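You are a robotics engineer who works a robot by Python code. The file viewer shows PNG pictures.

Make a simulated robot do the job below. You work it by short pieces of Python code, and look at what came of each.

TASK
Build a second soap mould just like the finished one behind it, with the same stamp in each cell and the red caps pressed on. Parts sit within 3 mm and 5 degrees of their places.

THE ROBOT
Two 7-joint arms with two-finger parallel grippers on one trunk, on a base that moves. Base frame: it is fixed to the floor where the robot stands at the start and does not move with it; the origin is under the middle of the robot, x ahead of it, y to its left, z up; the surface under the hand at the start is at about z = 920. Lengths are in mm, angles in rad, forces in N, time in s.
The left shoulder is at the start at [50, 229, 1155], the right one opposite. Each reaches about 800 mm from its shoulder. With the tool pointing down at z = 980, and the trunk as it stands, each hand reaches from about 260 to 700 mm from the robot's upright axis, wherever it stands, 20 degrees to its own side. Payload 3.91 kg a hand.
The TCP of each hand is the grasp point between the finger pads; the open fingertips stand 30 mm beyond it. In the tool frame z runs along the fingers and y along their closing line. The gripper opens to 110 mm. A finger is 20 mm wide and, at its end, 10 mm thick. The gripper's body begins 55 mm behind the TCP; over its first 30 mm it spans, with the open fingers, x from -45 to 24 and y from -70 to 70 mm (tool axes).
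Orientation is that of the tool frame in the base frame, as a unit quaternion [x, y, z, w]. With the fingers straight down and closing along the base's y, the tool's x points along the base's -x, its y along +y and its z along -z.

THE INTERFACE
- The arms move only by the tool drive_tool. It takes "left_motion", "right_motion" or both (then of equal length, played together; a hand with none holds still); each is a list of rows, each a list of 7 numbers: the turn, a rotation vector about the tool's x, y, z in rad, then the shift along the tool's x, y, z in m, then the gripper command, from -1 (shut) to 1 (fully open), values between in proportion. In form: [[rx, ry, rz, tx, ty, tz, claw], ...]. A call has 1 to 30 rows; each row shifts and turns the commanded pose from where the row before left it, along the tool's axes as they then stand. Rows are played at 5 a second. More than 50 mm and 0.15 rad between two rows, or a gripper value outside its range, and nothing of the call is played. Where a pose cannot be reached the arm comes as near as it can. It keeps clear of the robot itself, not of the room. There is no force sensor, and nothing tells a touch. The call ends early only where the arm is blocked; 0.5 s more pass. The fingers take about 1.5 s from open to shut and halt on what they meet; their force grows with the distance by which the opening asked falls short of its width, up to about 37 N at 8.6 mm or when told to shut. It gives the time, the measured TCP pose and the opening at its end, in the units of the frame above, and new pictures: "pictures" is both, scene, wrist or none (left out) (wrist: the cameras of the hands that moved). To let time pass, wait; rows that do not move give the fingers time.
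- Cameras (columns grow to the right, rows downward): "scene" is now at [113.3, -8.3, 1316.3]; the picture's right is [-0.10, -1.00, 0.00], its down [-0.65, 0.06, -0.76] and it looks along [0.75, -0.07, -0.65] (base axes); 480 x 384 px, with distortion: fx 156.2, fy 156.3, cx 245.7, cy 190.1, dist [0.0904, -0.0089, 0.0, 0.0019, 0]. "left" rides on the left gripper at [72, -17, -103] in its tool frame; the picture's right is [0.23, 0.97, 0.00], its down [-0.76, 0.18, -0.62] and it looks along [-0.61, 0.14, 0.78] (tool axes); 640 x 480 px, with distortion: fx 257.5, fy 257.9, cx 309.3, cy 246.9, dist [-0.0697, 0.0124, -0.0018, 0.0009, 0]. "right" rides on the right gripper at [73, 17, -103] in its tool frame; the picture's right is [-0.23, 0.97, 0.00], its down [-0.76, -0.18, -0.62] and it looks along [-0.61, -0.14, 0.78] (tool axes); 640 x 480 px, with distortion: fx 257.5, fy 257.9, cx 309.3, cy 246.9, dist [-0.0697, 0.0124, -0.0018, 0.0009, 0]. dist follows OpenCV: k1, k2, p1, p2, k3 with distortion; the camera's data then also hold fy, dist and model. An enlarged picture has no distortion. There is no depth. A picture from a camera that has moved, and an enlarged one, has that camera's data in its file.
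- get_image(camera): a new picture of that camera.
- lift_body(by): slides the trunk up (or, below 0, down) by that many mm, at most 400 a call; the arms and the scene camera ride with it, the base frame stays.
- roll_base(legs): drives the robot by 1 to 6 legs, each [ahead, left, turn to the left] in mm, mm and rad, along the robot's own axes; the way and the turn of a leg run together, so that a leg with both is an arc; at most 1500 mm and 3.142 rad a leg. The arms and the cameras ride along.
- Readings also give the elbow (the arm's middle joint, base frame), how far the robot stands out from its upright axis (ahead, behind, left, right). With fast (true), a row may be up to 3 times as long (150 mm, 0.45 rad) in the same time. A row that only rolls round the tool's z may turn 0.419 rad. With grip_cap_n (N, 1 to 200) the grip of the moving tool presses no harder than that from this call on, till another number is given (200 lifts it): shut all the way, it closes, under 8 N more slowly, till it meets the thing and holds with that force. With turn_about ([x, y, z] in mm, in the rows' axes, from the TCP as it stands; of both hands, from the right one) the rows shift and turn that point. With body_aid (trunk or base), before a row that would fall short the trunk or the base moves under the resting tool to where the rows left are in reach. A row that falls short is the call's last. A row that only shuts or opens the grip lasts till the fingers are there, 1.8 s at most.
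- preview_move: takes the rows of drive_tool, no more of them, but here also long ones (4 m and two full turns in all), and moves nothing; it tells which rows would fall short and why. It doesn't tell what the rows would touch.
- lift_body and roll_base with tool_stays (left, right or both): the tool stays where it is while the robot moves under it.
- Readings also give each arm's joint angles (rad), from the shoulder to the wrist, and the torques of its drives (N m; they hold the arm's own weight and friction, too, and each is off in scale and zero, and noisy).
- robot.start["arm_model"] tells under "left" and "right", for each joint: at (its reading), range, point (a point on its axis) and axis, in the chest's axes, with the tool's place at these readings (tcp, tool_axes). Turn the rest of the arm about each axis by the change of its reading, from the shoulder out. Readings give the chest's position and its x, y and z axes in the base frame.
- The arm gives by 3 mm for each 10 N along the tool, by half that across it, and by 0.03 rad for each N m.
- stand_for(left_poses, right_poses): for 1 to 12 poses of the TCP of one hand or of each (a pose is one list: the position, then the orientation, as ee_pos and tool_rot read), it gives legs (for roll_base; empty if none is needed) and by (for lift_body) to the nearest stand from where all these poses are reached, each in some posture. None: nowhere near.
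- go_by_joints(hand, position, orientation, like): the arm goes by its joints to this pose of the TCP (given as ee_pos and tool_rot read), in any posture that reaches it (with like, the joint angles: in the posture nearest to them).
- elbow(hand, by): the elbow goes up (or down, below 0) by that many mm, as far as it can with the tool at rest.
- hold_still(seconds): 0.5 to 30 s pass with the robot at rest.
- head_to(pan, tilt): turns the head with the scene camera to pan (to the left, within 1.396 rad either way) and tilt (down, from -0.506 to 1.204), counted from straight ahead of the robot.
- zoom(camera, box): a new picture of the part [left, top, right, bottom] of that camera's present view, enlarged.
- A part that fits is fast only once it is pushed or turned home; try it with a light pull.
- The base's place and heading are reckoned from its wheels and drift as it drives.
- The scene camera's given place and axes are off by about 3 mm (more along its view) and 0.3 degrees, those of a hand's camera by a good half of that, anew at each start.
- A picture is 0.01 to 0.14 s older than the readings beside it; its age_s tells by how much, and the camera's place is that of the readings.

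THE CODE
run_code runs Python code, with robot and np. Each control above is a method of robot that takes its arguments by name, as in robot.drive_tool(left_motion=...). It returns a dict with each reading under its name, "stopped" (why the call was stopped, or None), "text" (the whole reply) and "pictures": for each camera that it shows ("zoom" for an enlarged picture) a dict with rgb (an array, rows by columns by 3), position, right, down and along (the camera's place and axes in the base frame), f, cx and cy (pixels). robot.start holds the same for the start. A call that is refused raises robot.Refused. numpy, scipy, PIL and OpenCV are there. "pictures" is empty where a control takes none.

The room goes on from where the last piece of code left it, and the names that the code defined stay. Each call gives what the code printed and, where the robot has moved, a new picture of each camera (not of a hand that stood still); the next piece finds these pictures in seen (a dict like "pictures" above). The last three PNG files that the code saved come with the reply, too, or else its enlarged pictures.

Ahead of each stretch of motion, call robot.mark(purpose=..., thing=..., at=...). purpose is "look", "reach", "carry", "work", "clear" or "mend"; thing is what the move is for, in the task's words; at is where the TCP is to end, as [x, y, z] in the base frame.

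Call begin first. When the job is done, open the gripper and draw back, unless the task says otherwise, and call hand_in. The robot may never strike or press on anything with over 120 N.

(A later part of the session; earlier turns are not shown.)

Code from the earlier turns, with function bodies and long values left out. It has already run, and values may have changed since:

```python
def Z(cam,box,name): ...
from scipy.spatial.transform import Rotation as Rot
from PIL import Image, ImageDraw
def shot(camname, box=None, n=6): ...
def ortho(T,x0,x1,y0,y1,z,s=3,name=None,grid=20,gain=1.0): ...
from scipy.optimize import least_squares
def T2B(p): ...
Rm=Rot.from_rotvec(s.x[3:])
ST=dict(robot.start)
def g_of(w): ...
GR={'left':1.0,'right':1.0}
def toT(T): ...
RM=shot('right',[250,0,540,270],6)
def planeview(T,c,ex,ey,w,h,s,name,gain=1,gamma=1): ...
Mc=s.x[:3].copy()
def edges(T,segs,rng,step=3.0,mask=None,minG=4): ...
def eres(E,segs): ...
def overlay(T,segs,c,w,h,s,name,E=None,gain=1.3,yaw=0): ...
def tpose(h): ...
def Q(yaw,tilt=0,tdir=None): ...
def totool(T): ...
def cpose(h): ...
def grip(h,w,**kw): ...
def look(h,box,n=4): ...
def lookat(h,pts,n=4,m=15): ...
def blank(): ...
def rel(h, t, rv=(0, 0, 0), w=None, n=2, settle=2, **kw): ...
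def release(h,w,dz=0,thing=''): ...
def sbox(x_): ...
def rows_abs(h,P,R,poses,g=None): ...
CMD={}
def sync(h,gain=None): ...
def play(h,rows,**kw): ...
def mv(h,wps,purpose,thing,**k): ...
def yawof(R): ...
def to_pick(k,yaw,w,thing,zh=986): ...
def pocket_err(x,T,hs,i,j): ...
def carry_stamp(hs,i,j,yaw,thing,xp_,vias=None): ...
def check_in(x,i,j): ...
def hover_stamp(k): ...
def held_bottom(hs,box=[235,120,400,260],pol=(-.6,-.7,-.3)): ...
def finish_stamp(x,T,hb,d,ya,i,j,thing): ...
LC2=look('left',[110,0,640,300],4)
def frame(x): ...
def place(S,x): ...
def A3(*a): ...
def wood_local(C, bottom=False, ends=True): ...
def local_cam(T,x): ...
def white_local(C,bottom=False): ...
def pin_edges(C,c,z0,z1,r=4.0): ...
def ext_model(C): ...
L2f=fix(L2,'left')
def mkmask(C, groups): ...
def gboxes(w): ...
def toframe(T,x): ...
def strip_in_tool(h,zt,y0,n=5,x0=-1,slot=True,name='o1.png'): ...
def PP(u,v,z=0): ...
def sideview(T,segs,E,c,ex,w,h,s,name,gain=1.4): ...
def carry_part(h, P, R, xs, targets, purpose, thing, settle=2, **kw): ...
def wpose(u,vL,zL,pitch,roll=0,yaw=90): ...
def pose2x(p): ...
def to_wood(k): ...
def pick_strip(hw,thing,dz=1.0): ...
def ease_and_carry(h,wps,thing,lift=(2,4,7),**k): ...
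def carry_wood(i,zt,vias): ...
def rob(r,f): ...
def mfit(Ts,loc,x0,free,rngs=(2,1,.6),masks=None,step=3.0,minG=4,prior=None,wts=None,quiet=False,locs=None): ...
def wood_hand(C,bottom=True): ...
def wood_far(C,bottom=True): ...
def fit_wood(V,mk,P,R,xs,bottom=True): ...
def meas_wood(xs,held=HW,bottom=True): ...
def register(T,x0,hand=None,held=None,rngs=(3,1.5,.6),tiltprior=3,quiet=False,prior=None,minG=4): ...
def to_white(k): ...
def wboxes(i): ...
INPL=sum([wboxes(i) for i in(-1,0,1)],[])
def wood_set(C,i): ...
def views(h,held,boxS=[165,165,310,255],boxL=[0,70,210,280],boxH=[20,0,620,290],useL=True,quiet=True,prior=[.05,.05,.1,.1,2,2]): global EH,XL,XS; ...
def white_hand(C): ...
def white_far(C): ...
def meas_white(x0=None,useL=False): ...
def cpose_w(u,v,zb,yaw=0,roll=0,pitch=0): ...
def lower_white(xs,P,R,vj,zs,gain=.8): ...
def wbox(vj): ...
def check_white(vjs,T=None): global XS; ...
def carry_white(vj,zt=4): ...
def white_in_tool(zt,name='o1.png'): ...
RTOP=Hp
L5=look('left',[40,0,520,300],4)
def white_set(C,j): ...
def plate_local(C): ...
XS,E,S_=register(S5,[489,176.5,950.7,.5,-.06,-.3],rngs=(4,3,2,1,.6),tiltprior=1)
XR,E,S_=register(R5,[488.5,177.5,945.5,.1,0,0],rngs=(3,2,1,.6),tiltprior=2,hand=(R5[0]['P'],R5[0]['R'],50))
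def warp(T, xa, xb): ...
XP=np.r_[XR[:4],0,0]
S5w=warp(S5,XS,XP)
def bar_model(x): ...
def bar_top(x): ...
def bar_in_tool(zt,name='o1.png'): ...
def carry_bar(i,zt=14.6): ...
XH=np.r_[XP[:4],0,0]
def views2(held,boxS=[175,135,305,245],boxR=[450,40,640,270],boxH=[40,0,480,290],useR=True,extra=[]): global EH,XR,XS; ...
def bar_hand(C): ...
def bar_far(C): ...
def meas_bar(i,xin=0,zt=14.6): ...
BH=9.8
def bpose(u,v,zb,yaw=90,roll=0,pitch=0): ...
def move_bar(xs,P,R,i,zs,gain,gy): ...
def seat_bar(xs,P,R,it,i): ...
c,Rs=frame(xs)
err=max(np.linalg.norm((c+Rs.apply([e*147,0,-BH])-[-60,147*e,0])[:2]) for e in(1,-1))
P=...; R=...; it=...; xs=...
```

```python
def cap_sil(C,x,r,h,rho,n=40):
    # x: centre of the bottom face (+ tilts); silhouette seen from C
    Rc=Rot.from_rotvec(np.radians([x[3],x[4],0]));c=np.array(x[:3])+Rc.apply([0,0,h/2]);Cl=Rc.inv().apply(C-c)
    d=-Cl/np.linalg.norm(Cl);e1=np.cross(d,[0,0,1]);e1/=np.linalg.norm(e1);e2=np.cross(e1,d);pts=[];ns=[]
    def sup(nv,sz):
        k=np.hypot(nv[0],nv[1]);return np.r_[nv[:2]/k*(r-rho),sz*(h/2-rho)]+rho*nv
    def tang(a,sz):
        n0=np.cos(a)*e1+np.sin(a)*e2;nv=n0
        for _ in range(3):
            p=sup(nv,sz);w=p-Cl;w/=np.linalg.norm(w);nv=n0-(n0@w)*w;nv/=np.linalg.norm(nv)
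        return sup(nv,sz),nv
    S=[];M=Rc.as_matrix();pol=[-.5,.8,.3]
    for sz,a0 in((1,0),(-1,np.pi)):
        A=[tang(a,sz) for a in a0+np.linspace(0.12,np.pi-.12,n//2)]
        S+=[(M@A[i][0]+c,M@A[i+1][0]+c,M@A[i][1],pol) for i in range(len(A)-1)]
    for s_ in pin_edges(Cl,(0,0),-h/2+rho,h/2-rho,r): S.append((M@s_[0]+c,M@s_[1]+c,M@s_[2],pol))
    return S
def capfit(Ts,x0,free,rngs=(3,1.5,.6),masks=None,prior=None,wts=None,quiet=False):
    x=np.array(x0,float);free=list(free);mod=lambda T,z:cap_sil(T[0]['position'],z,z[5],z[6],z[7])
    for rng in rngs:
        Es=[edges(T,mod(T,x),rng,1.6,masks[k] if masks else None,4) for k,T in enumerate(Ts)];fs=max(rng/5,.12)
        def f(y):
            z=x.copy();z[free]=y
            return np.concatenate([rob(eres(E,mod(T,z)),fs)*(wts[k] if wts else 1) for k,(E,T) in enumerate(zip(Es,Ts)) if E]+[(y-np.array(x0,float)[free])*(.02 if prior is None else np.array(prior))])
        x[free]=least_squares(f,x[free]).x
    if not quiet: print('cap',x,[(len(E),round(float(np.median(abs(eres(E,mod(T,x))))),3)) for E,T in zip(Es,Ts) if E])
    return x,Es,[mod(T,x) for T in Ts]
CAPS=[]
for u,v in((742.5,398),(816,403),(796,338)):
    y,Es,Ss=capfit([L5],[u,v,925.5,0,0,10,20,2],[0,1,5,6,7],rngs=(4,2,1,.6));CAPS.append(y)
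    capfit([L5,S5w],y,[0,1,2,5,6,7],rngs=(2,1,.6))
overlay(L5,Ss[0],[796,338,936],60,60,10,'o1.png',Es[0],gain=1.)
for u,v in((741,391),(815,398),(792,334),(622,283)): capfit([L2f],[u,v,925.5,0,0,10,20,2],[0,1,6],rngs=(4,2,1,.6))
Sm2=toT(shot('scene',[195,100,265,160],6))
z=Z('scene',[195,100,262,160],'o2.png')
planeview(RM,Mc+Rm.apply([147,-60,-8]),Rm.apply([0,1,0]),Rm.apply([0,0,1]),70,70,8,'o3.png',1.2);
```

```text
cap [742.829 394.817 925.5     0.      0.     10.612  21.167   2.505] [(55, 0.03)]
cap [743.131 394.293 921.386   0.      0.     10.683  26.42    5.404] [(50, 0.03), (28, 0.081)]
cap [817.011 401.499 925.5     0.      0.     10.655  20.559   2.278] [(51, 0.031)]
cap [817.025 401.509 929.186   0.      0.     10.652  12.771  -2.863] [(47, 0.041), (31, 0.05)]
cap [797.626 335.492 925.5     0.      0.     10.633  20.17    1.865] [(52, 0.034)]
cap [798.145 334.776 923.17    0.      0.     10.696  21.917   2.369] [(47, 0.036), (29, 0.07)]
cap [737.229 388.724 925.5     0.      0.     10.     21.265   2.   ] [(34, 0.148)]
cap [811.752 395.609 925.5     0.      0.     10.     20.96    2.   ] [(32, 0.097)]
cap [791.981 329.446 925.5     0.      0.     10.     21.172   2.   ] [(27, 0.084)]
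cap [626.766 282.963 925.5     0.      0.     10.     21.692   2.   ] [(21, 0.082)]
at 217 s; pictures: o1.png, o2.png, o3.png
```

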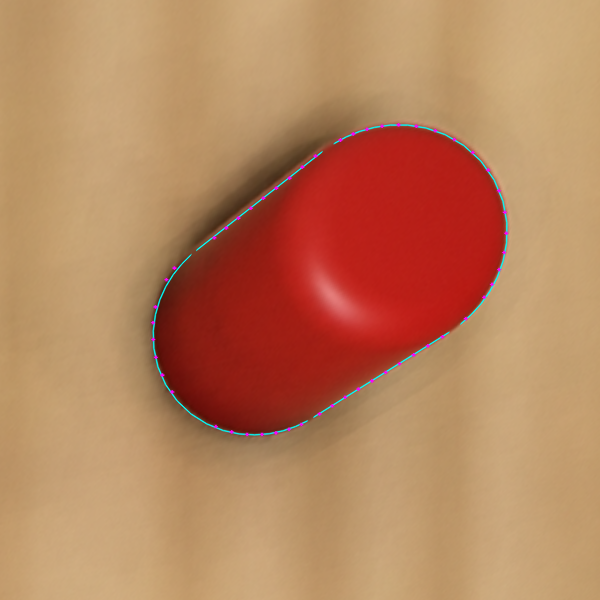

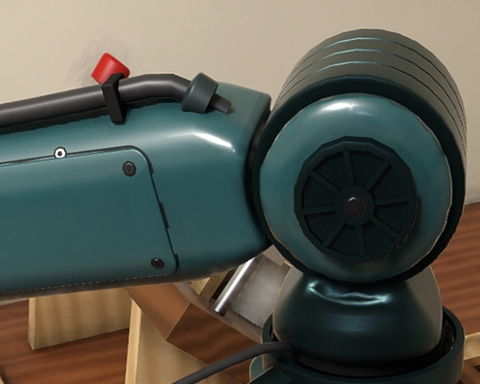

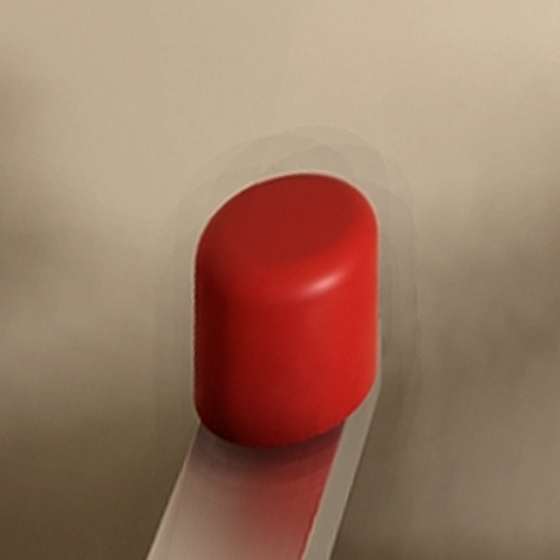

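```python
XB=np.array([486,175.3,945.4,-.17,0,0])
c_,R_=frame(XP)
def fromplate(T):
    out=[]
    for p in T:
        q=dict(p);q['position']=R_.apply(p['position'])+c_
        for k in('right','down','along'):q[k]=R_.apply(p[k])
        out.append(q)
    return out
Va=[warp(L2f,XB,XP),fromplate(RTOP),warp(LC2,XB,XP)]
for T_ in Va[:2]: y,_,_=capfit([T_],[629,285,925.5,0,0,10.6,20.7,2],[0,1],rngs=(4,2,1,.6))
for k,T_ in enumerate(Va): ortho(T_,585,665,245,335,935,7,'o%d.png'%(k+1),10,1.);print(T_[0]['position'])
```

```text
cap [629.56  285.859 925.5     0.      0.     10.6    20.7     2.   ] [(48, 0.081)]
cap [629.887 285.284 925.5     0.      0.     10.6    20.7     2.   ] [(54, 0.152)]
[ 264.244  278.391 1309.338]
[ 394.451   90.577 1237.257]
[ 660.822  353.297 1091.538]
at 217 s; pictures: o1.png, o2.png, o3.png
```

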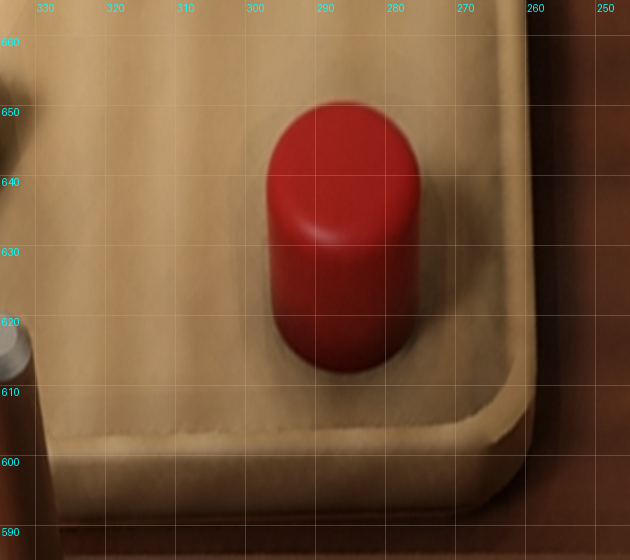

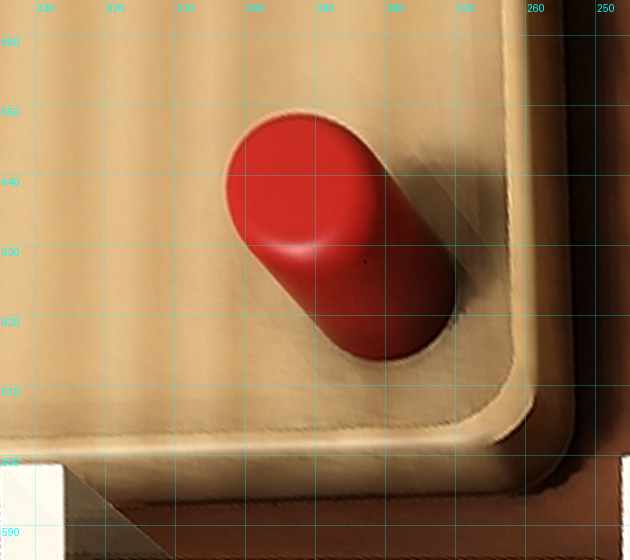

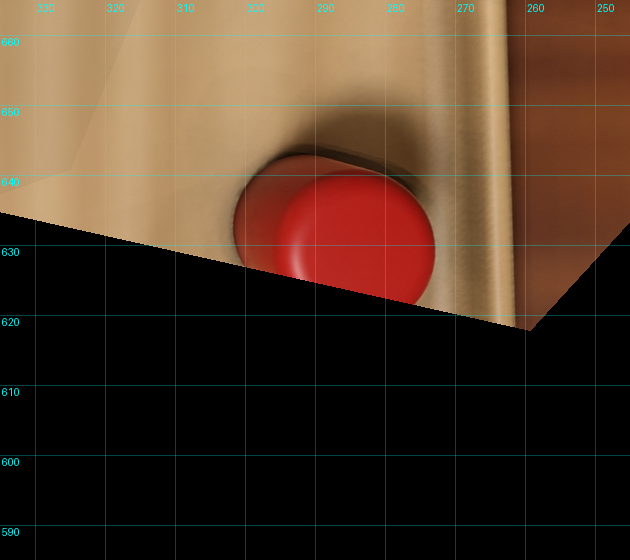

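```python
release('left',32,.6,'clamp bar');INPL.append(((-69,-160,40),(-51,160,49.8)))
CR,CHh,CRO=10.6,20.7,2.1
CAPS=[np.array(a) for a in((742.8,394.8),(817,401.5),(797.6,335.5),(629.7,285.6))]
def hover_cap(k,h='left'):
    c=CAPS[k];T=lookat(h,[[c[0]+a,c[1]+b,z] for a in(-14,14) for b in(-14,14) for z in(925,947)],5,m=8)
    y,Es,Ss=capfit([T],[c[0],c[1],925.5,0,0,CR,CHh,CRO],[0,1,2],rngs=(5,2.5,1,.6),prior=[.02,.02,.3],masks=[mkmask(T[0]['position'],[(T[0]['P'],T[0]['R'],gboxes(ST[h+'_width']))])])
    t=T[0]['R'].inv().apply(y[:3]-T[0]['P']);print('cap bottom in tool',t)
    overlay(T,Ss[0],[y[0],y[1],936],70,70,7,'o1.png',Es[0],gain=1.);return t
P,R=CMD['left'];c=CAPS[0]
mv('left',[(P+[0,0,32],R,None),([445,200,1056],Q(-82),34),([540,325,1060],Q(-50),34),([c[0]-30,c[1]-8,1020],Q(-12),34),([c[0],c[1],1000],Q(-10),34),([c[0],c[1],984],Q(-10),34)],'reach','red cap',w=.135)
t=hover_cap(0)
S=toT(shot('scene',[175,135,305,245],6));XS,E,_=register(S,XS,rngs=(2,1.2,.6),tiltprior=10);S=toframe(S,XS)
Rr=look('right',[450,40,640,270],5);XR,E,_=register(Rr,XR,rngs=(2,1.2,.6),tiltprior=10);Rr=toframe(Rr,XR)
BP={}
for i in(1,-1): BP[i],_,_=mfit([S,Rr],lambda C:[s_ for s_ in bar_far(C) if np.linalg.norm(s_[0]-s_[1])>5],[60*i,0,50,90,0,0],range(6),rngs=(1.5,.8,.6),prior=[.05,.05,.05,.3,2,.1])
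```

```text
released 32.1
t 221.3 rows 16 err [ 2.398  0.47  -0.2  ] w 34.5 elbow [ 538.  617. 1153.] q [ 1.4   1.4  -1.32  1.4   1.52 -1.65  0.72] chest z 1158.6
   sync diff [ 1.552 -0.02   0.037] [-0.001 -0.067 -0.034]
cap [741.551 392.105 925.981   0.      0.     10.6    20.7     2.1  ] [(52, 0.03)]
cap bottom in tool [ 1.676 -2.515 58.288]
fit [491.878 175.965 951.371   0.503  -0.192  -0.29 ] [(672, 0.097)]
fit [488.534 177.546 945.903   0.213   0.282   0.083] [(364, 0.108)]
fit [62.36  -0.723 48.163 89.285 -0.161  0.46 ] [(288, 0.046), (77, 0.13)]
fit [-56.741   0.342  47.348  89.253  -0.203   0.834] [(272, 0.046), (135, 0.093)]
at 221 s; pictures: scene, left, o1.png
```

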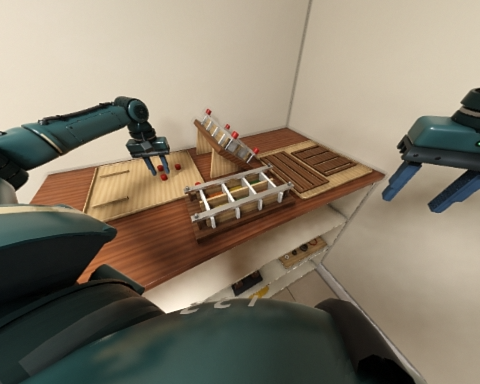

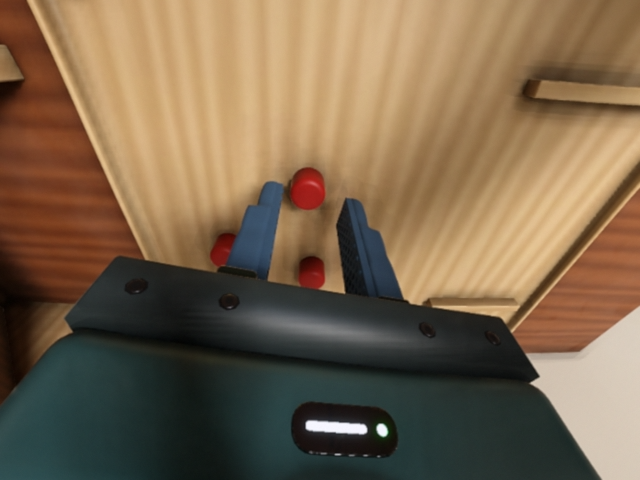

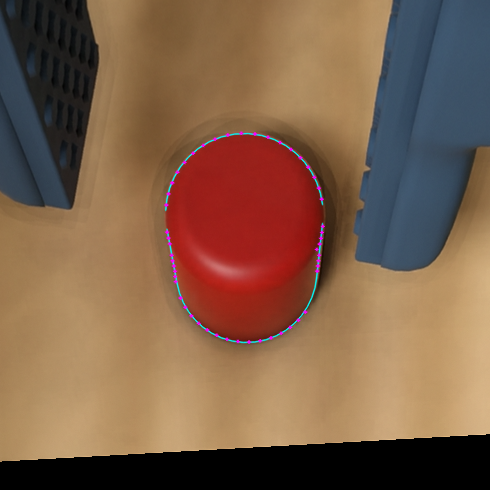

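```python
for i in(1,-1): BP[i],_,_=mfit([S,Rr],lambda C:[s_ for s_ in bar_far(C) if np.linalg.norm(s_[0]-s_[1])>5],[60*i,0,49.95,90,0,0],[0,1,3],rngs=(1.5,.8,.6))
def cap_in_hand(x0=(0,-.3,35.5),name='o3.png',pr=.5):
    # fitted in a frame with z up, so that the cap's model applies
    T=totool(look('left',[275,160,350,245],6));F=toframe(T,[0,0,0,0,180,0]);C=F[0]['position']
    y,Es,Ss=capfit([F],[x0[0],-x0[1],-x0[2],0,0,CR,CHh,CRO],[0,1,2,3,4],rngs=(3,1.5,.6),prior=[.02,.02,pr,.3,.3],quiet=True)
    t=A3(y[0],-y[1],-y[2]);print('held cap bottom in tool',t,'tilt',y[3:5],len(Es[0]),round(float(np.median(abs(eres(Es[0],Ss[0])))),3))
    if name: overlay(F,Ss[0],[0,0,-25],60,60,7,name,Es[0],gain=1.2)
    return t
def pick_cap(t,zb=35.5):
    g=GR['left'];lat=A3(t[0],t[1]+.3,0)*.85;dn=A3(0,0,t[2]-zb+.3)
    rows=[[0,0,0,*((lat*.8+dn*.25)/1000),g],[0,0,0,*((lat*.2+dn*.45)/1000),g],[0,0,0,*(dn*.3/1000),g],[0,0,0,0,0,0,g_of(10)]]
    robot.mark(purpose='reach',thing='red cap',at=T2B(CMD['left'][0]+CMD['left'][1].apply(lat+dn)).tolist())
    play('left',[[float(v) for v in r_] for r_ in rows]);print('w',ST['left_width']);return cap_in_hand((0,-.3,zb))
def carry_cap(tc,a,b,yaw,vias,bias=(0,0)):
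    P,R=CMD['left'];y0=yawof(R);tg=PP(60*a,147*b,62+5)-Q(yaw).apply(tc)+[bias[0],bias[1],0];n=len(vias)
    wps=[(P+[0,0,40],R,None)]+[(v_,Q(y0+(yaw-y0)*(k+1)/n),None) for k,v_ in enumerate(vias)]+[(tg+[0,0,16],Q(yaw),None),(tg,Q(yaw),None)]
    mv('left',wps,'carry','red cap')
tc=pick_cap(t)
if 18<ST['left_width']<23:
    carry_cap(tc,-1,-1,0,[[690,380,1058],[545,290,1068],[440,65,1068]],(0.5,1.5))
```

```text
fit [60.062 -0.185 49.95  89.861  0.     0.   ] [(258, 0.086), (76, 0.093)]
fit [-59.113   0.69   49.95   89.967   0.      0.   ] [(231, 0.059), (125, 0.132)]
w 20.7
held cap bottom in tool [ 0.426 -0.607 35.877] tilt [0.119 0.509] 29 0.062
t 227.0 rows 19 err [ 0.101  0.208 -1.216] w 20.7 elbow [ 518.  313. 1182.] q [ 1.63  0.38 -1.41  1.42  1.59 -1.76  1.94] chest z 1160.5
   sync diff [ 0.363  0.349 -0.92 ] [ 0.026 -0.166 -0.071]
at 227 s; pictures: scene, left, o3.png
```

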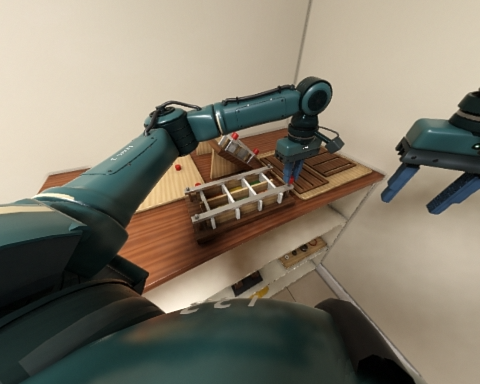

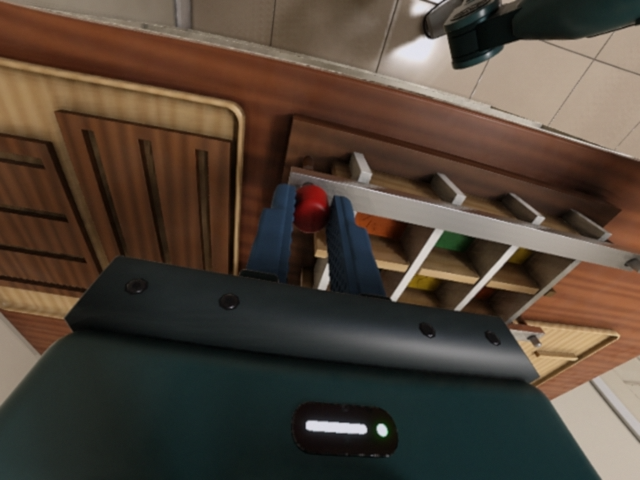

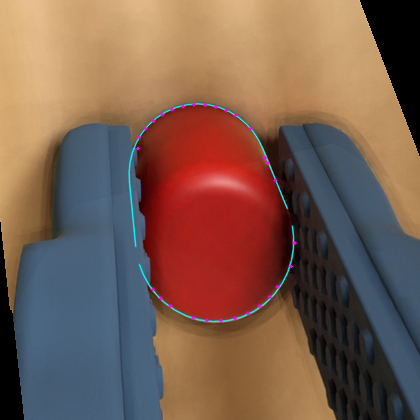

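```python
import inspect
blank()
```

```text
at 227 s; pictures: b.png
```

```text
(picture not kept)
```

```python
print(XS,XR,XH,XP,tc)
print(tpose('left'), CMD['left'])
for cam in ['scene','left','right']:
    r=robot.get_image(camera=cam); Image.fromarray(r['pictures'][cam]['rgb']).resize((1280,int(1280*r['pictures'][cam]['rgb'].shape[0]/r['pictures'][cam]['rgb'].shape[1])),Image.BICUBIC).save(cam+'.png')
```

```text
[491.878 175.965 951.371   0.503  -0.192  -0.29 ] [488.534 177.546 945.903   0.213   0.282   0.083] [488.746 177.577 945.739   0.195   0.      0.   ] [488.746 177.577 945.739   0.195   0.      0.   ] [ 0.426 -0.607 35.877]
(array([ 430.273,   32.69 , 1047.4  ]), Rotation.from_matrix(array([[-1.   ,  0.001,  0.002],
                            [ 0.001,  1.   ,  0.   ],
                            [-0.002,  0.   , -1.   ]]))) (array([ 430.227,   32.534, 1048.478]), Rotation.from_matrix(array([[-1.,  0.,  0.],
                            [ 0.,  1.,  0.],
                            [-0.,  0., -1.]])))
at 227 s; pictures: scene.png, left.png, right.png
```

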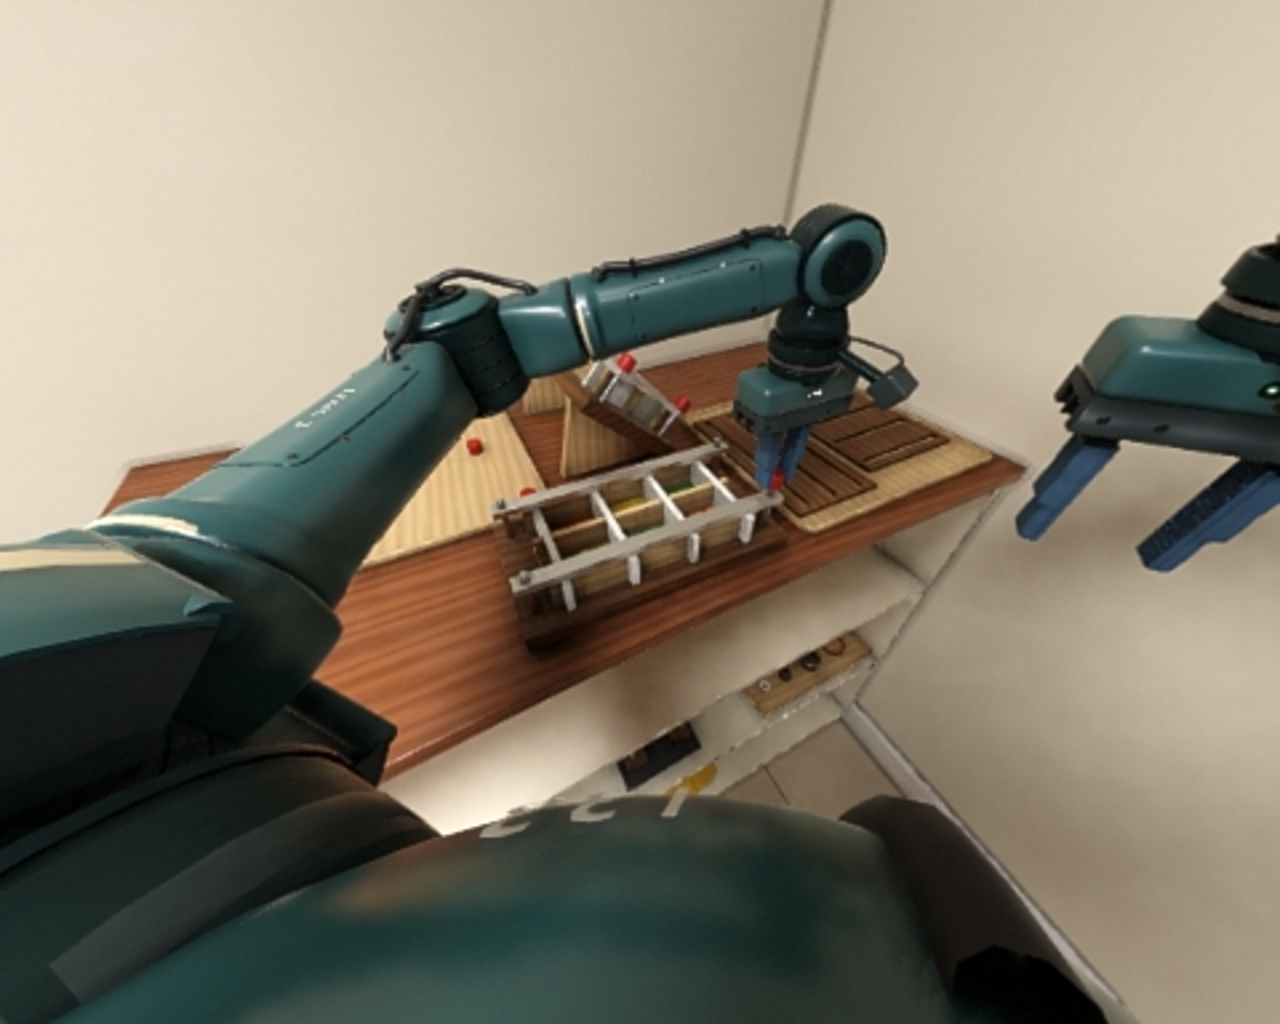

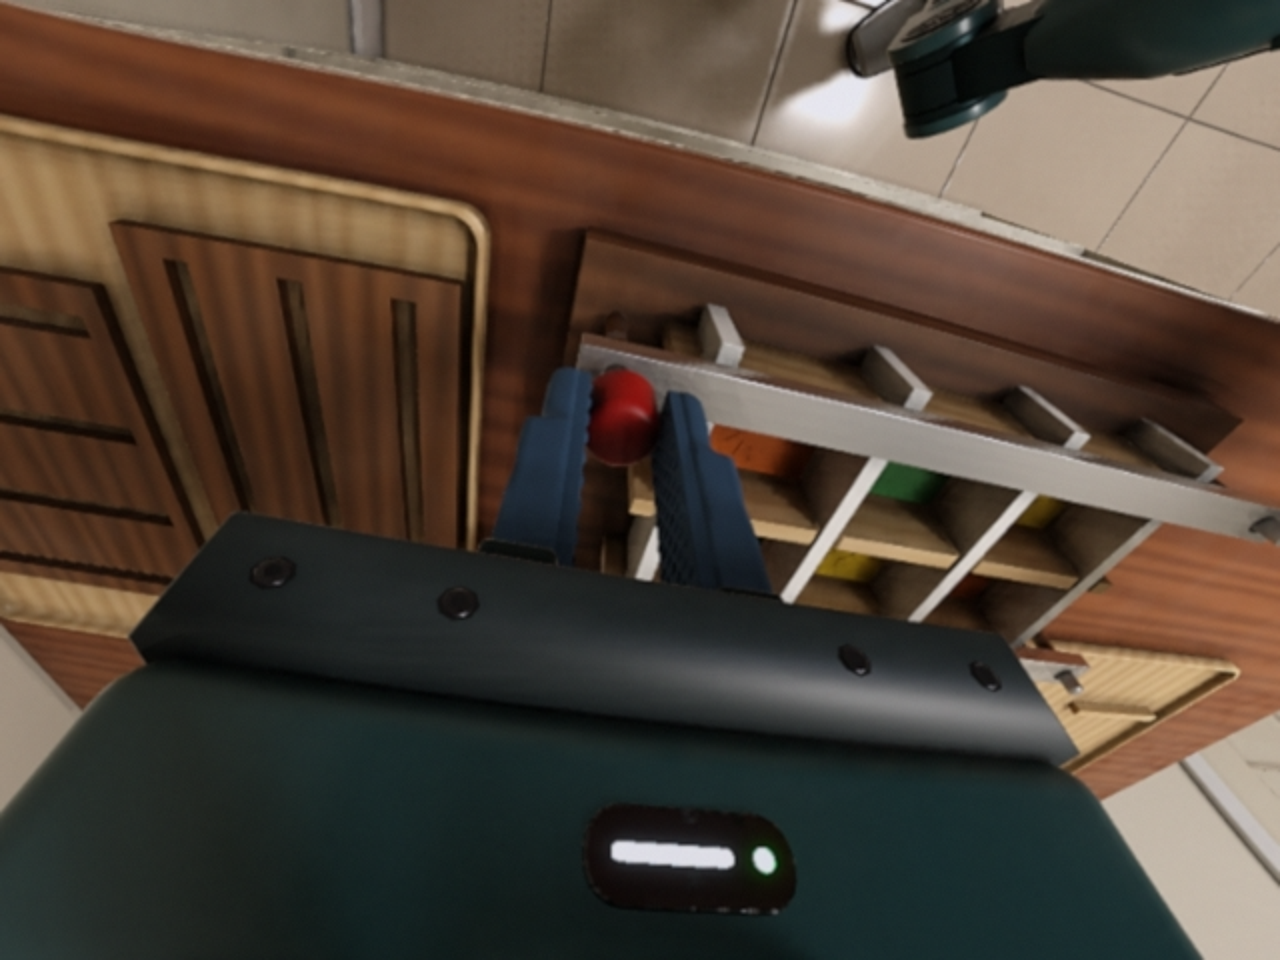

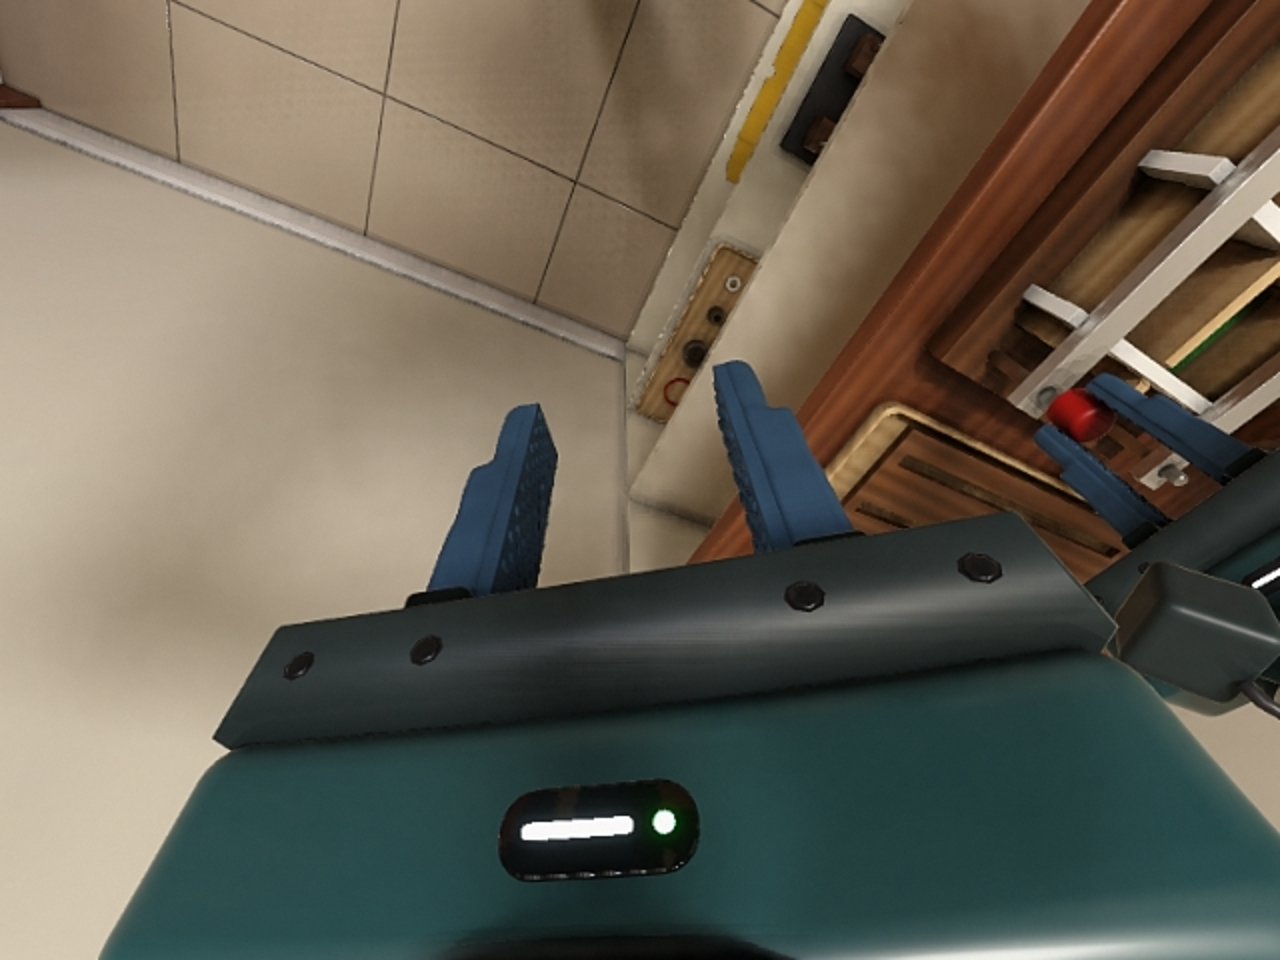

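```python
print(BP, BH, len(INPL))
BPL=list(BP.values()) if isinstance(BP,dict) else list(BP)
_pl0=plate_local if 'plate_local0' not in globals() else plate_local0
plate_local0=_pl0
def plate_local(C):
    S=plate_local0(C)
    for xb in BPL:
        xb=np.r_[xb,0,0][:6]; c,R=frame(xb)
        S+=place([s_ for s_ in bar_far(R.inv().apply(C-c))],xb)
    for a in(-1,1):
        for b in(-1,1): S+=pin_edges(C,(a*60,b*147),52,60,3.95)
    return S
def capbox(t): return [((t[0]-11.5,t[1]-11.5,t[2]-21.5),(t[0]+11.5,t[1]+11.5,t[2]+.8))]
def cap_state(a,b,tc,useR=True,names=True):
    V,mk,P,R=views2(capbox(tc),useR=useR)
    c=P+R.apply(tc);pin=A3(60*a,147*b,0)
    print('by hand cam + tc: cap bottom',c,'off',(c-pin)[:2],'tool tilt',np.degrees(R.apply([0,0,1])[:2]))
    y,Es,Ss=capfit(V,[*c,0,0,CR,CHh,CRO],[0,1,2],rngs=(2,1,.6),masks=mk,wts=[1,.4,.7][:len(V)])
    print('all views: off',(y[:3]-pin))
    return V,mk,P,R,y,Es,Ss
V,mk,P,R,y,Es,Ss=cap_state(-1,-1,tc)
for k,T in enumerate(V):
    C=T[0]['position'];d=A3(-60,-147,62)-C;ex=np.cross(d,[0,0,1]);ex/=np.linalg.norm(ex)
    sideview(T,Ss[k]+plate_local(C),Es[k],[-60,-147,62],ex,70,90,9,f'v{k}.png',gain=1.3)
```

```text
{1: array([60.062, -0.185, 49.95 , 89.861,  0.   ,  0.   ]), -1: array([-59.113,   0.69 ,  49.95 ,  89.967,   0.   ,   0.   ])} 9.8 24
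reg hand [491.356 177.541 945.383  -0.002   0.026  -0.266] 278 head [491.934 175.955 951.37    0.487] 1292 right [488.641 177.498 945.661   0.252] 462
by hand cam + tc: cap bottom [ -60.533 -145.121   67.076] off [-0.533  1.879] tool tilt [-0.048  0.018]
cap [ -59.314 -144.719   64.653    0.       0.      10.6     20.7      2.1  ] [(27, 0.073), (19, 0.134), (27, 0.13)]
all views: off [ 0.686  2.281 64.653]
at 227 s; pictures: v0.png, v1.png, v2.png
```

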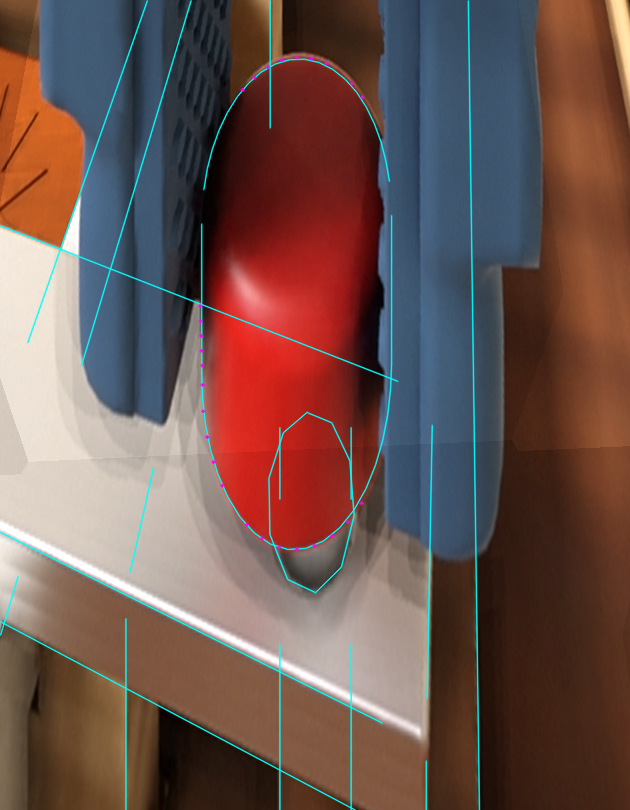

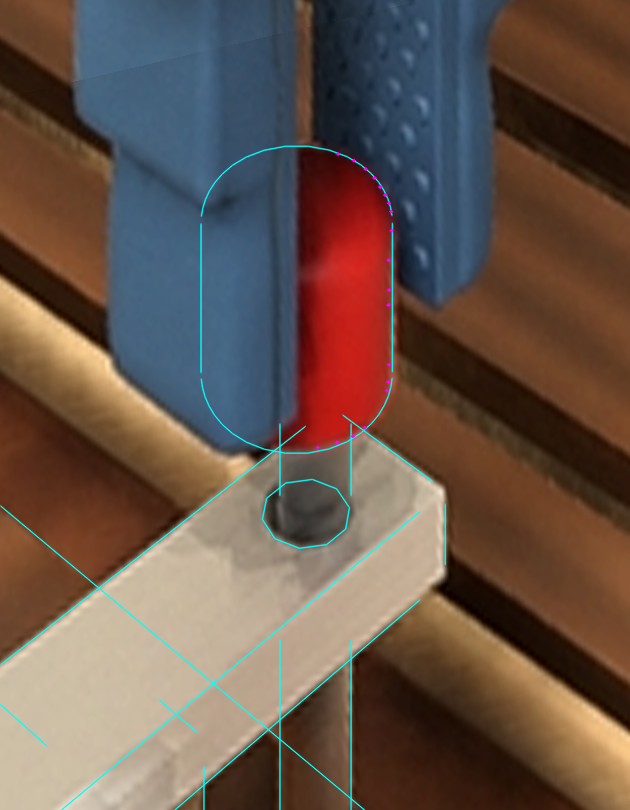

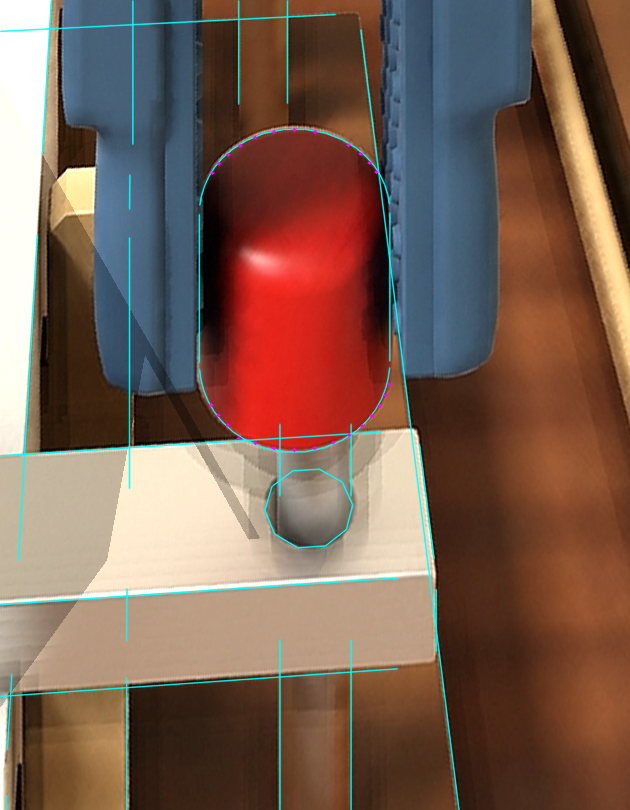

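```python
def nudge(d,purpose='carry',thing='red cap',n=2,settle=2):
    # d in the plate frame
    R=CMD['left'][1];dt=Rot.from_euler('z',XP[3],degrees=True).apply(d)
    robot.mark(purpose=purpose,thing=thing,at=T2B(CMD['left'][0]+dt).tolist())
    r=rel('left',R.inv().apply(dt),n=n,settle=settle);print('tcp',tpose('left')[0],'cmd',CMD['left'][0],r['stopped'],'w',ST['left_width']);return r
def capviews(V,Ss,Es,a,b,zc=62):
    ims=[]
    for k,T in enumerate(V):
        C=T[0]['position'];c=A3(60*a,147*b,zc);d=c-C;ex=np.cross(d,[0,0,1]);ex/=np.linalg.norm(ex)
        sideview(T,Ss[k]+plate_local(C),Es[k],c,ex,56,80,8,'tmp.jpg',gain=1.3);ims.append(np.array(Image.open('tmp.jpg')))
    Image.fromarray(np.hstack(ims)).save('v.png')
nudge([-.55,-1.9,-1.2])
V,mk,P,R,y,Es,Ss=cap_state(-1,-1,tc);capviews(V,Ss,Es,-1,-1)
```

```text
tcp [ 429.613   30.789 1047.3  ] cmd [ 429.683   30.632 1047.278] None w 20.7
reg hand [491.212 177.109 944.905   0.041  -0.023  -0.221] 203 head [492.043 176.071 951.4     0.489] 1272 right [488.668 177.655 945.67    0.257] 465
by hand cam + tc: cap bottom [ -60.603 -147.609   65.667] off [-0.603 -0.609] tool tilt [-0.094  0.062]
cap [ -59.434 -147.228   63.369    0.       0.      10.6     20.7      2.1  ] [(30, 0.08), (18, 0.108), (27, 0.104)]
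all views: off [ 0.566 -0.228 63.369]
at 228 s; pictures: scene, v.png
```

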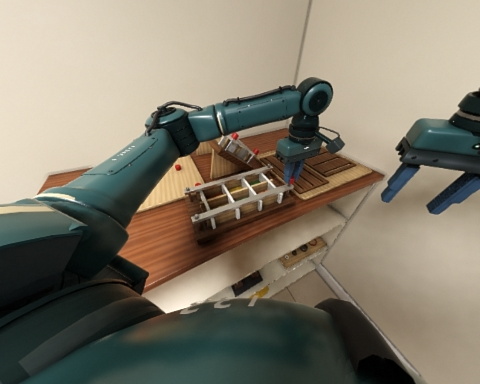

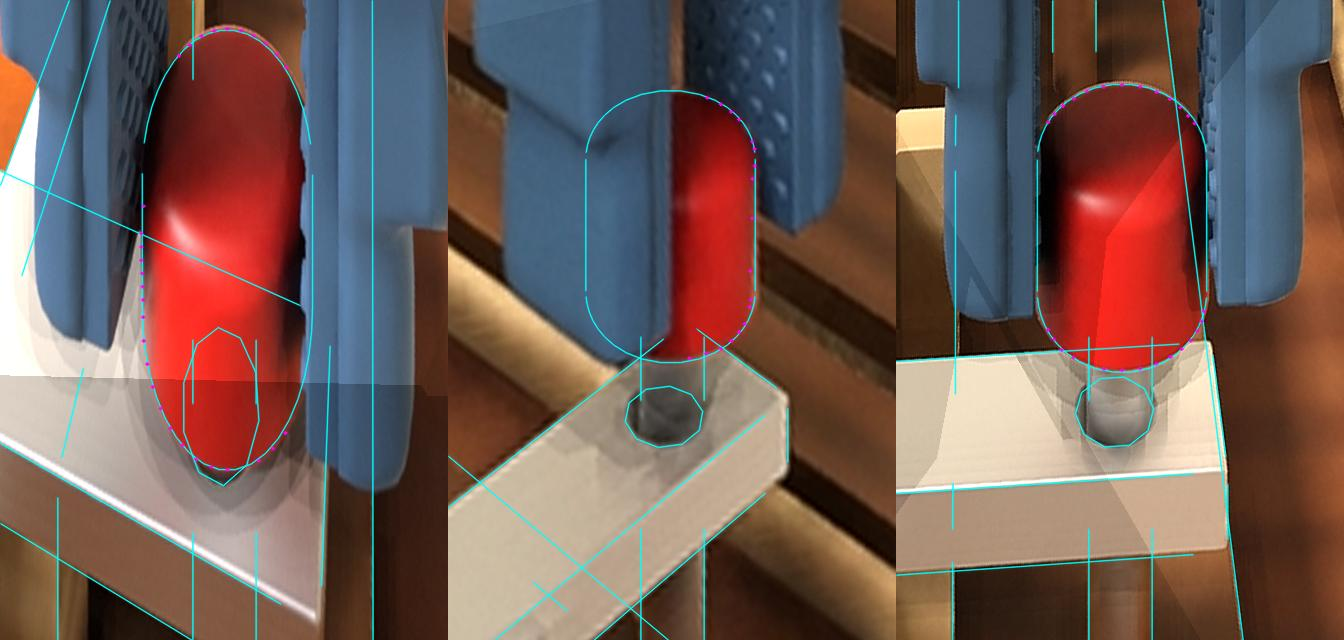

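```python
def press(d,lat=(0,0),n=4,settle=2,thing='red cap'):
    R=CMD['left'][1];g=GR['left'];l=R.inv().apply([lat[0],lat[1],0]);dn=R.inv().apply([0,0,-d])
    robot.mark(purpose='work',thing=thing,at=T2B(CMD['left'][0]+A3(lat[0],lat[1],-d)).tolist())
    rows=[[0,0,0,*((dn/n+(l if k==0 else 0))/1000),g] for k in range(n)]+[[0,0,0,0,0,0,g]]*settle
    r=play('left',[[float(v) for v in r_] for r_ in rows]);print('tcp',tpose('left')[0],'cmd',CMD['left'][0],r['stopped'],'w',ST['left_width']);return r
print([k for k in ST.keys()])
r=press(14.5,(-.3,.15),n=5)
print(r['text'][:1500])
V,mk,P,R,y,Es,Ss=cap_state(-1,-1,tc);capviews(V,Ss,Es,-1,-1)
```

```text
['stopped', 'text', 'time_s', 'left_ee_pos', 'left_tool_rot', 'left_width', 'left_joint angles', 'left_joint torques', 'left_elbow', 'right_ee_pos', 'right_tool_rot', 'right_width', 'right_joint angles', 'right_joint torques', 'right_elbow', 'trunk travel left (down, up)', 'robot x, y, heading', 'stands out', 'chest position', 'chest axes', 'head pan, tilt', 'pictures', 'arm_model', "right joints allow a turn about the tool's z of", 'stopped in leg 1', "left joints allow a turn about the tool's z of", 'cut short']
tcp [ 430.212   30.06  1034.   ] cmd [ 429.383   30.782 1032.778] None w 20.7
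time_s: 229.4
left_ee_pos: [430.5, -25.6, 1034.0]
left_tool_rot: [0.064, 0.998, 0.0, 0.0]
left_width: 20.7
left_joint angles: [1.6, 0.375, -1.417, 1.412, 1.576, -1.74, 1.936]
left_joint torques: [15.08, 0.62, 5.75, -0.99, -0.59, 0.14, 0.04]
left_elbow: [550.1, 242.5, 1173.2]
right_ee_pos: [199.8, -47.0, 1133.2]
right_tool_rot: [0.495, 0.869, -0.002, 0.002]
right_width: 49.5
right_joint angles: [1.984, 0.639, -1.564, 1.812, -1.189, 1.731, -1.927]
right_joint torques: [12.31, 0.46, 4.93, -1.49, -0.03, -0.09, -0.13]
right_elbow: [-94.3, -82.7, 1267.2]
left joints allow a turn about the tool's z of: [4.887, -1.047]
trunk travel left (down, up): [-382.0, 121.0]
robot x, y, heading: [99.1, 373.7, -1.028]
stands out: [571.0, 295.0, 390.0, 456.0]
chest position: [97.5, 372.1, 1160.5]
chest axes: [[0.5186, -0.855, 0.0003], [0.855, 0.5186, 0.0001], [-0.0002, 0.0002, 1.0]]
head pan, tilt: [0.449, 0.719]
reg hand [492.082 178.292 945.778  -0.033   0.089  -0.229] 261 head [492.062 176.014 951.293   0.476] 1245 right [488.838 177.496 945.607   0.22 ] 417
by hand cam + tc: cap bottom [ -60.961 -147.387   52.369] off [-0.961 -0.387] tool tilt [-0.233  0.105]
cap [ -59.687 -147.122   50.099    0.       0.      10.6     20.7      2.1  ] [(27, 0.064), (16, 0.107), (26, 0.092)]
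all views: off [ 0.313 -0.122 50.099]
at 229 s; pictures: scene, left, v.png
```

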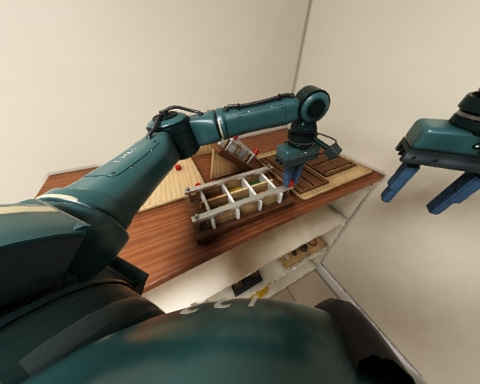

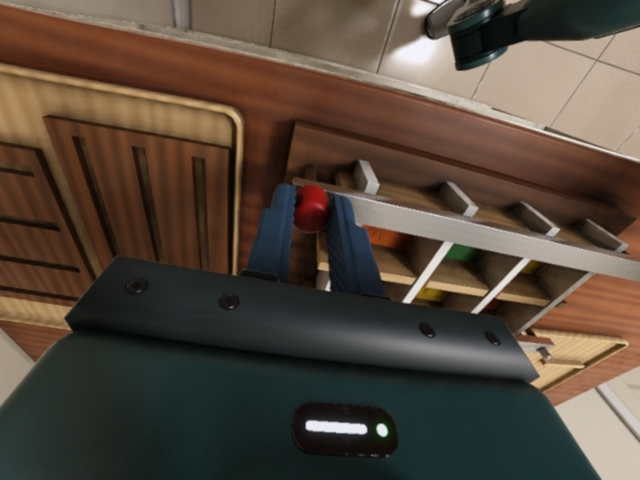

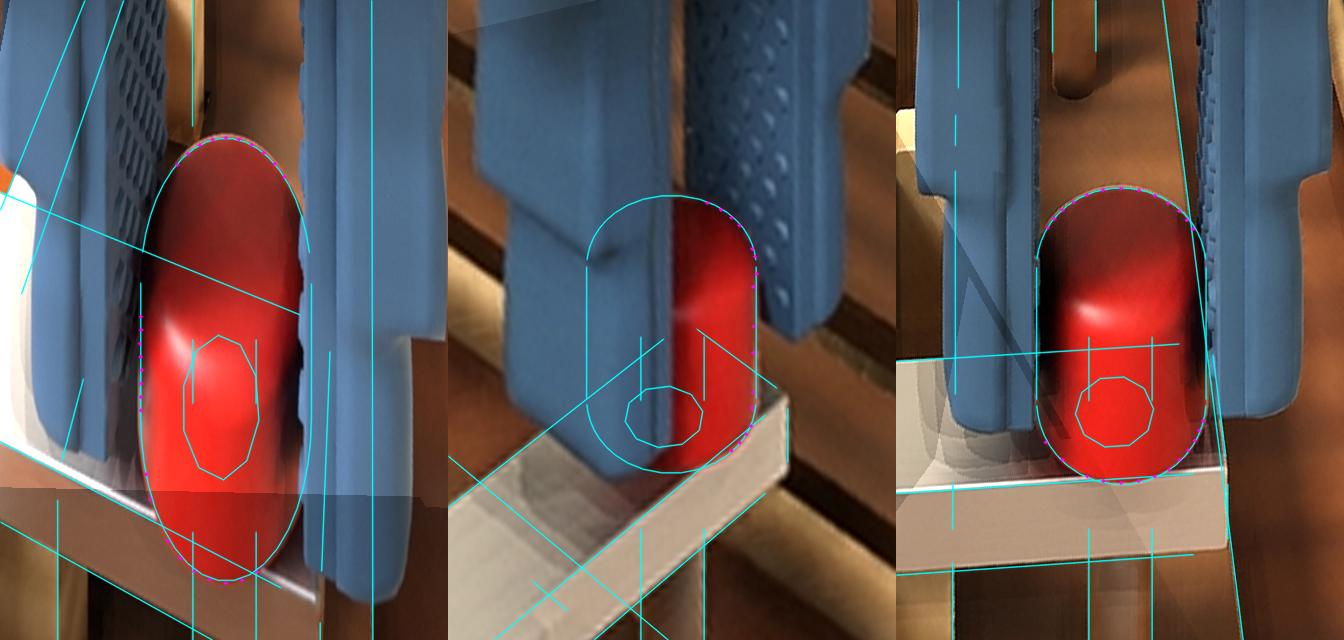

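```python
def barfit(V,a,P,R,tc=None):
    mk=[mkmask(T[0]['position'],[(P,R,gboxes(ST['left_width'])+(capbox(tc) if tc is not None else []))]) for T in V]
    return mfit(V,bar_far,BP[a],range(6),rngs=(2,1,.6),masks=mk,prior=[.05,.05,.02,.05,.5,.05],wts=[1,.5,.7][:len(V)])[0]
barfit(V,-1,P,R,tc)
r=press(5,n=2,settle=2);print(ST['left_joint torques'])
V,mk,P,R,y,Es,Ss=cap_state(-1,-1,tc);capviews(V,Ss,Es,-1,-1);barfit(V,-1,P,R,tc)
```

```text
fit [-59.291   0.508  50.153  90.12   -0.089  -0.157] [(101, 0.033), (239, 0.046), (105, 0.116)]
tcp [ 429.38    30.254 1033.4  ] cmd [ 429.383   30.782 1027.778] None w 20.7
[11.52, 0.21, 3.52, -0.41, -0.13, 0.04, 0.04]
reg hand [490.472 177.332 944.891   0.028   0.     -0.174] 178 head [492.029 176.029 951.361   0.429] 1212 right [488.834 177.588 945.596   0.204] 406
by hand cam + tc: cap bottom [ -61.217 -147.517   51.319] off [-1.217 -0.517] tool tilt [ 0.073 -0.046]
cap [ -60.195 -147.256   49.365    0.       0.      10.6     20.7      2.1  ] [(23, 0.055), (6, 0.134), (25, 0.115)]
all views: off [-0.195 -0.256 49.365]
fit [-59.182  -0.052  50.096  89.974  -0.256  -0.057] [(96, 0.027), (261, 0.056), (107, 0.104)]
at 230 s; pictures: scene, v.png
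```

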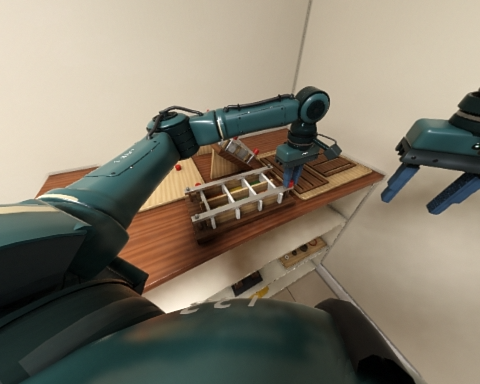

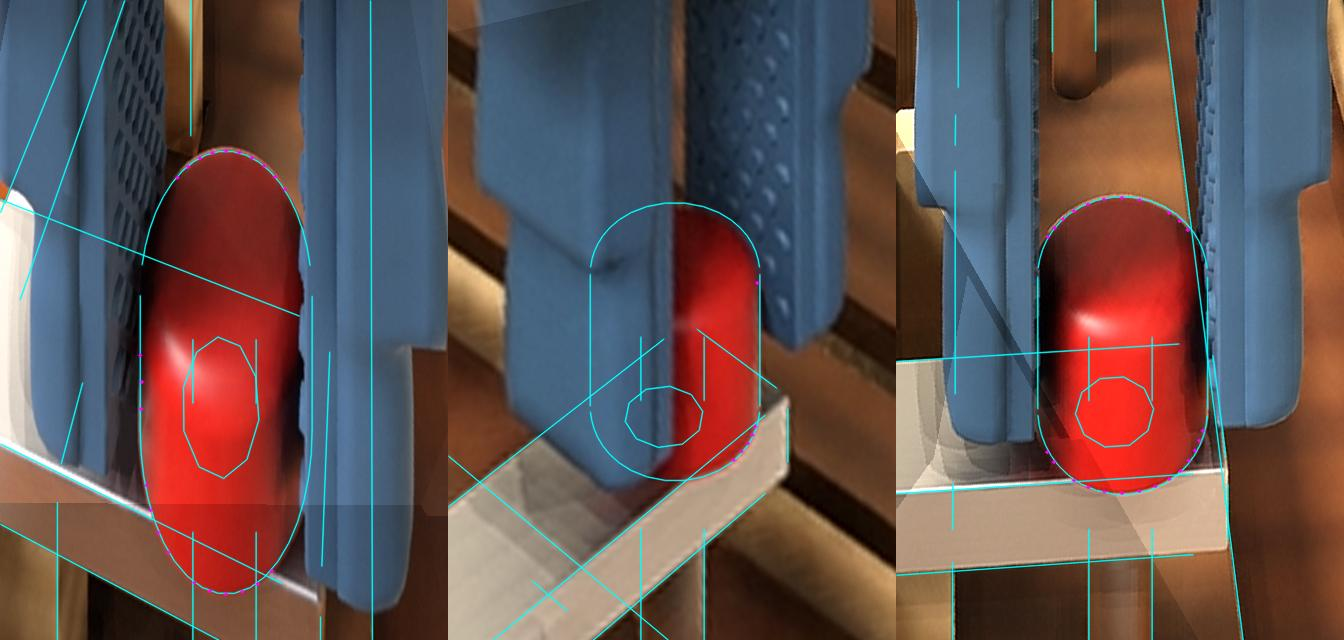

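```python
r=press(-8.7,n=2,settle=2);print(ST['left_joint torques'])
V,mk,P,R,y,Es,Ss=cap_state(-1,-1,tc);capviews(V,Ss,Es,-1,-1);barfit(V,-1,P,R,tc)
```

```text
tcp [ 430.518   30.805 1036.8  ] cmd [ 429.383   30.782 1036.478] None w 20.7
[15.22, 0.02, 5.94, -0.48, -0.15, -0.02, 0.03]
reg hand [491.413 176.983 947.064  -0.007   0.028  -0.26 ] 293 head [492.051 176.024 951.328   0.477] 1208 right [489.024 177.551 945.495   0.222] 440
by hand cam + tc: cap bottom [ -60.844 -147.084   55.731] off [-0.844 -0.084] tool tilt [-0.189  0.099]
cap [ -59.677 -146.858   53.661    0.       0.      10.6     20.7      2.1  ] [(28, 0.041), (20, 0.104), (24, 0.056)]
all views: off [ 0.323  0.142 53.661]
fit [-59.243   0.627  50.072  90.068  -0.07   -0.072] [(115, 0.041), (242, 0.042), (114, 0.115)]
at 231 s; pictures: scene, left, v.png
```

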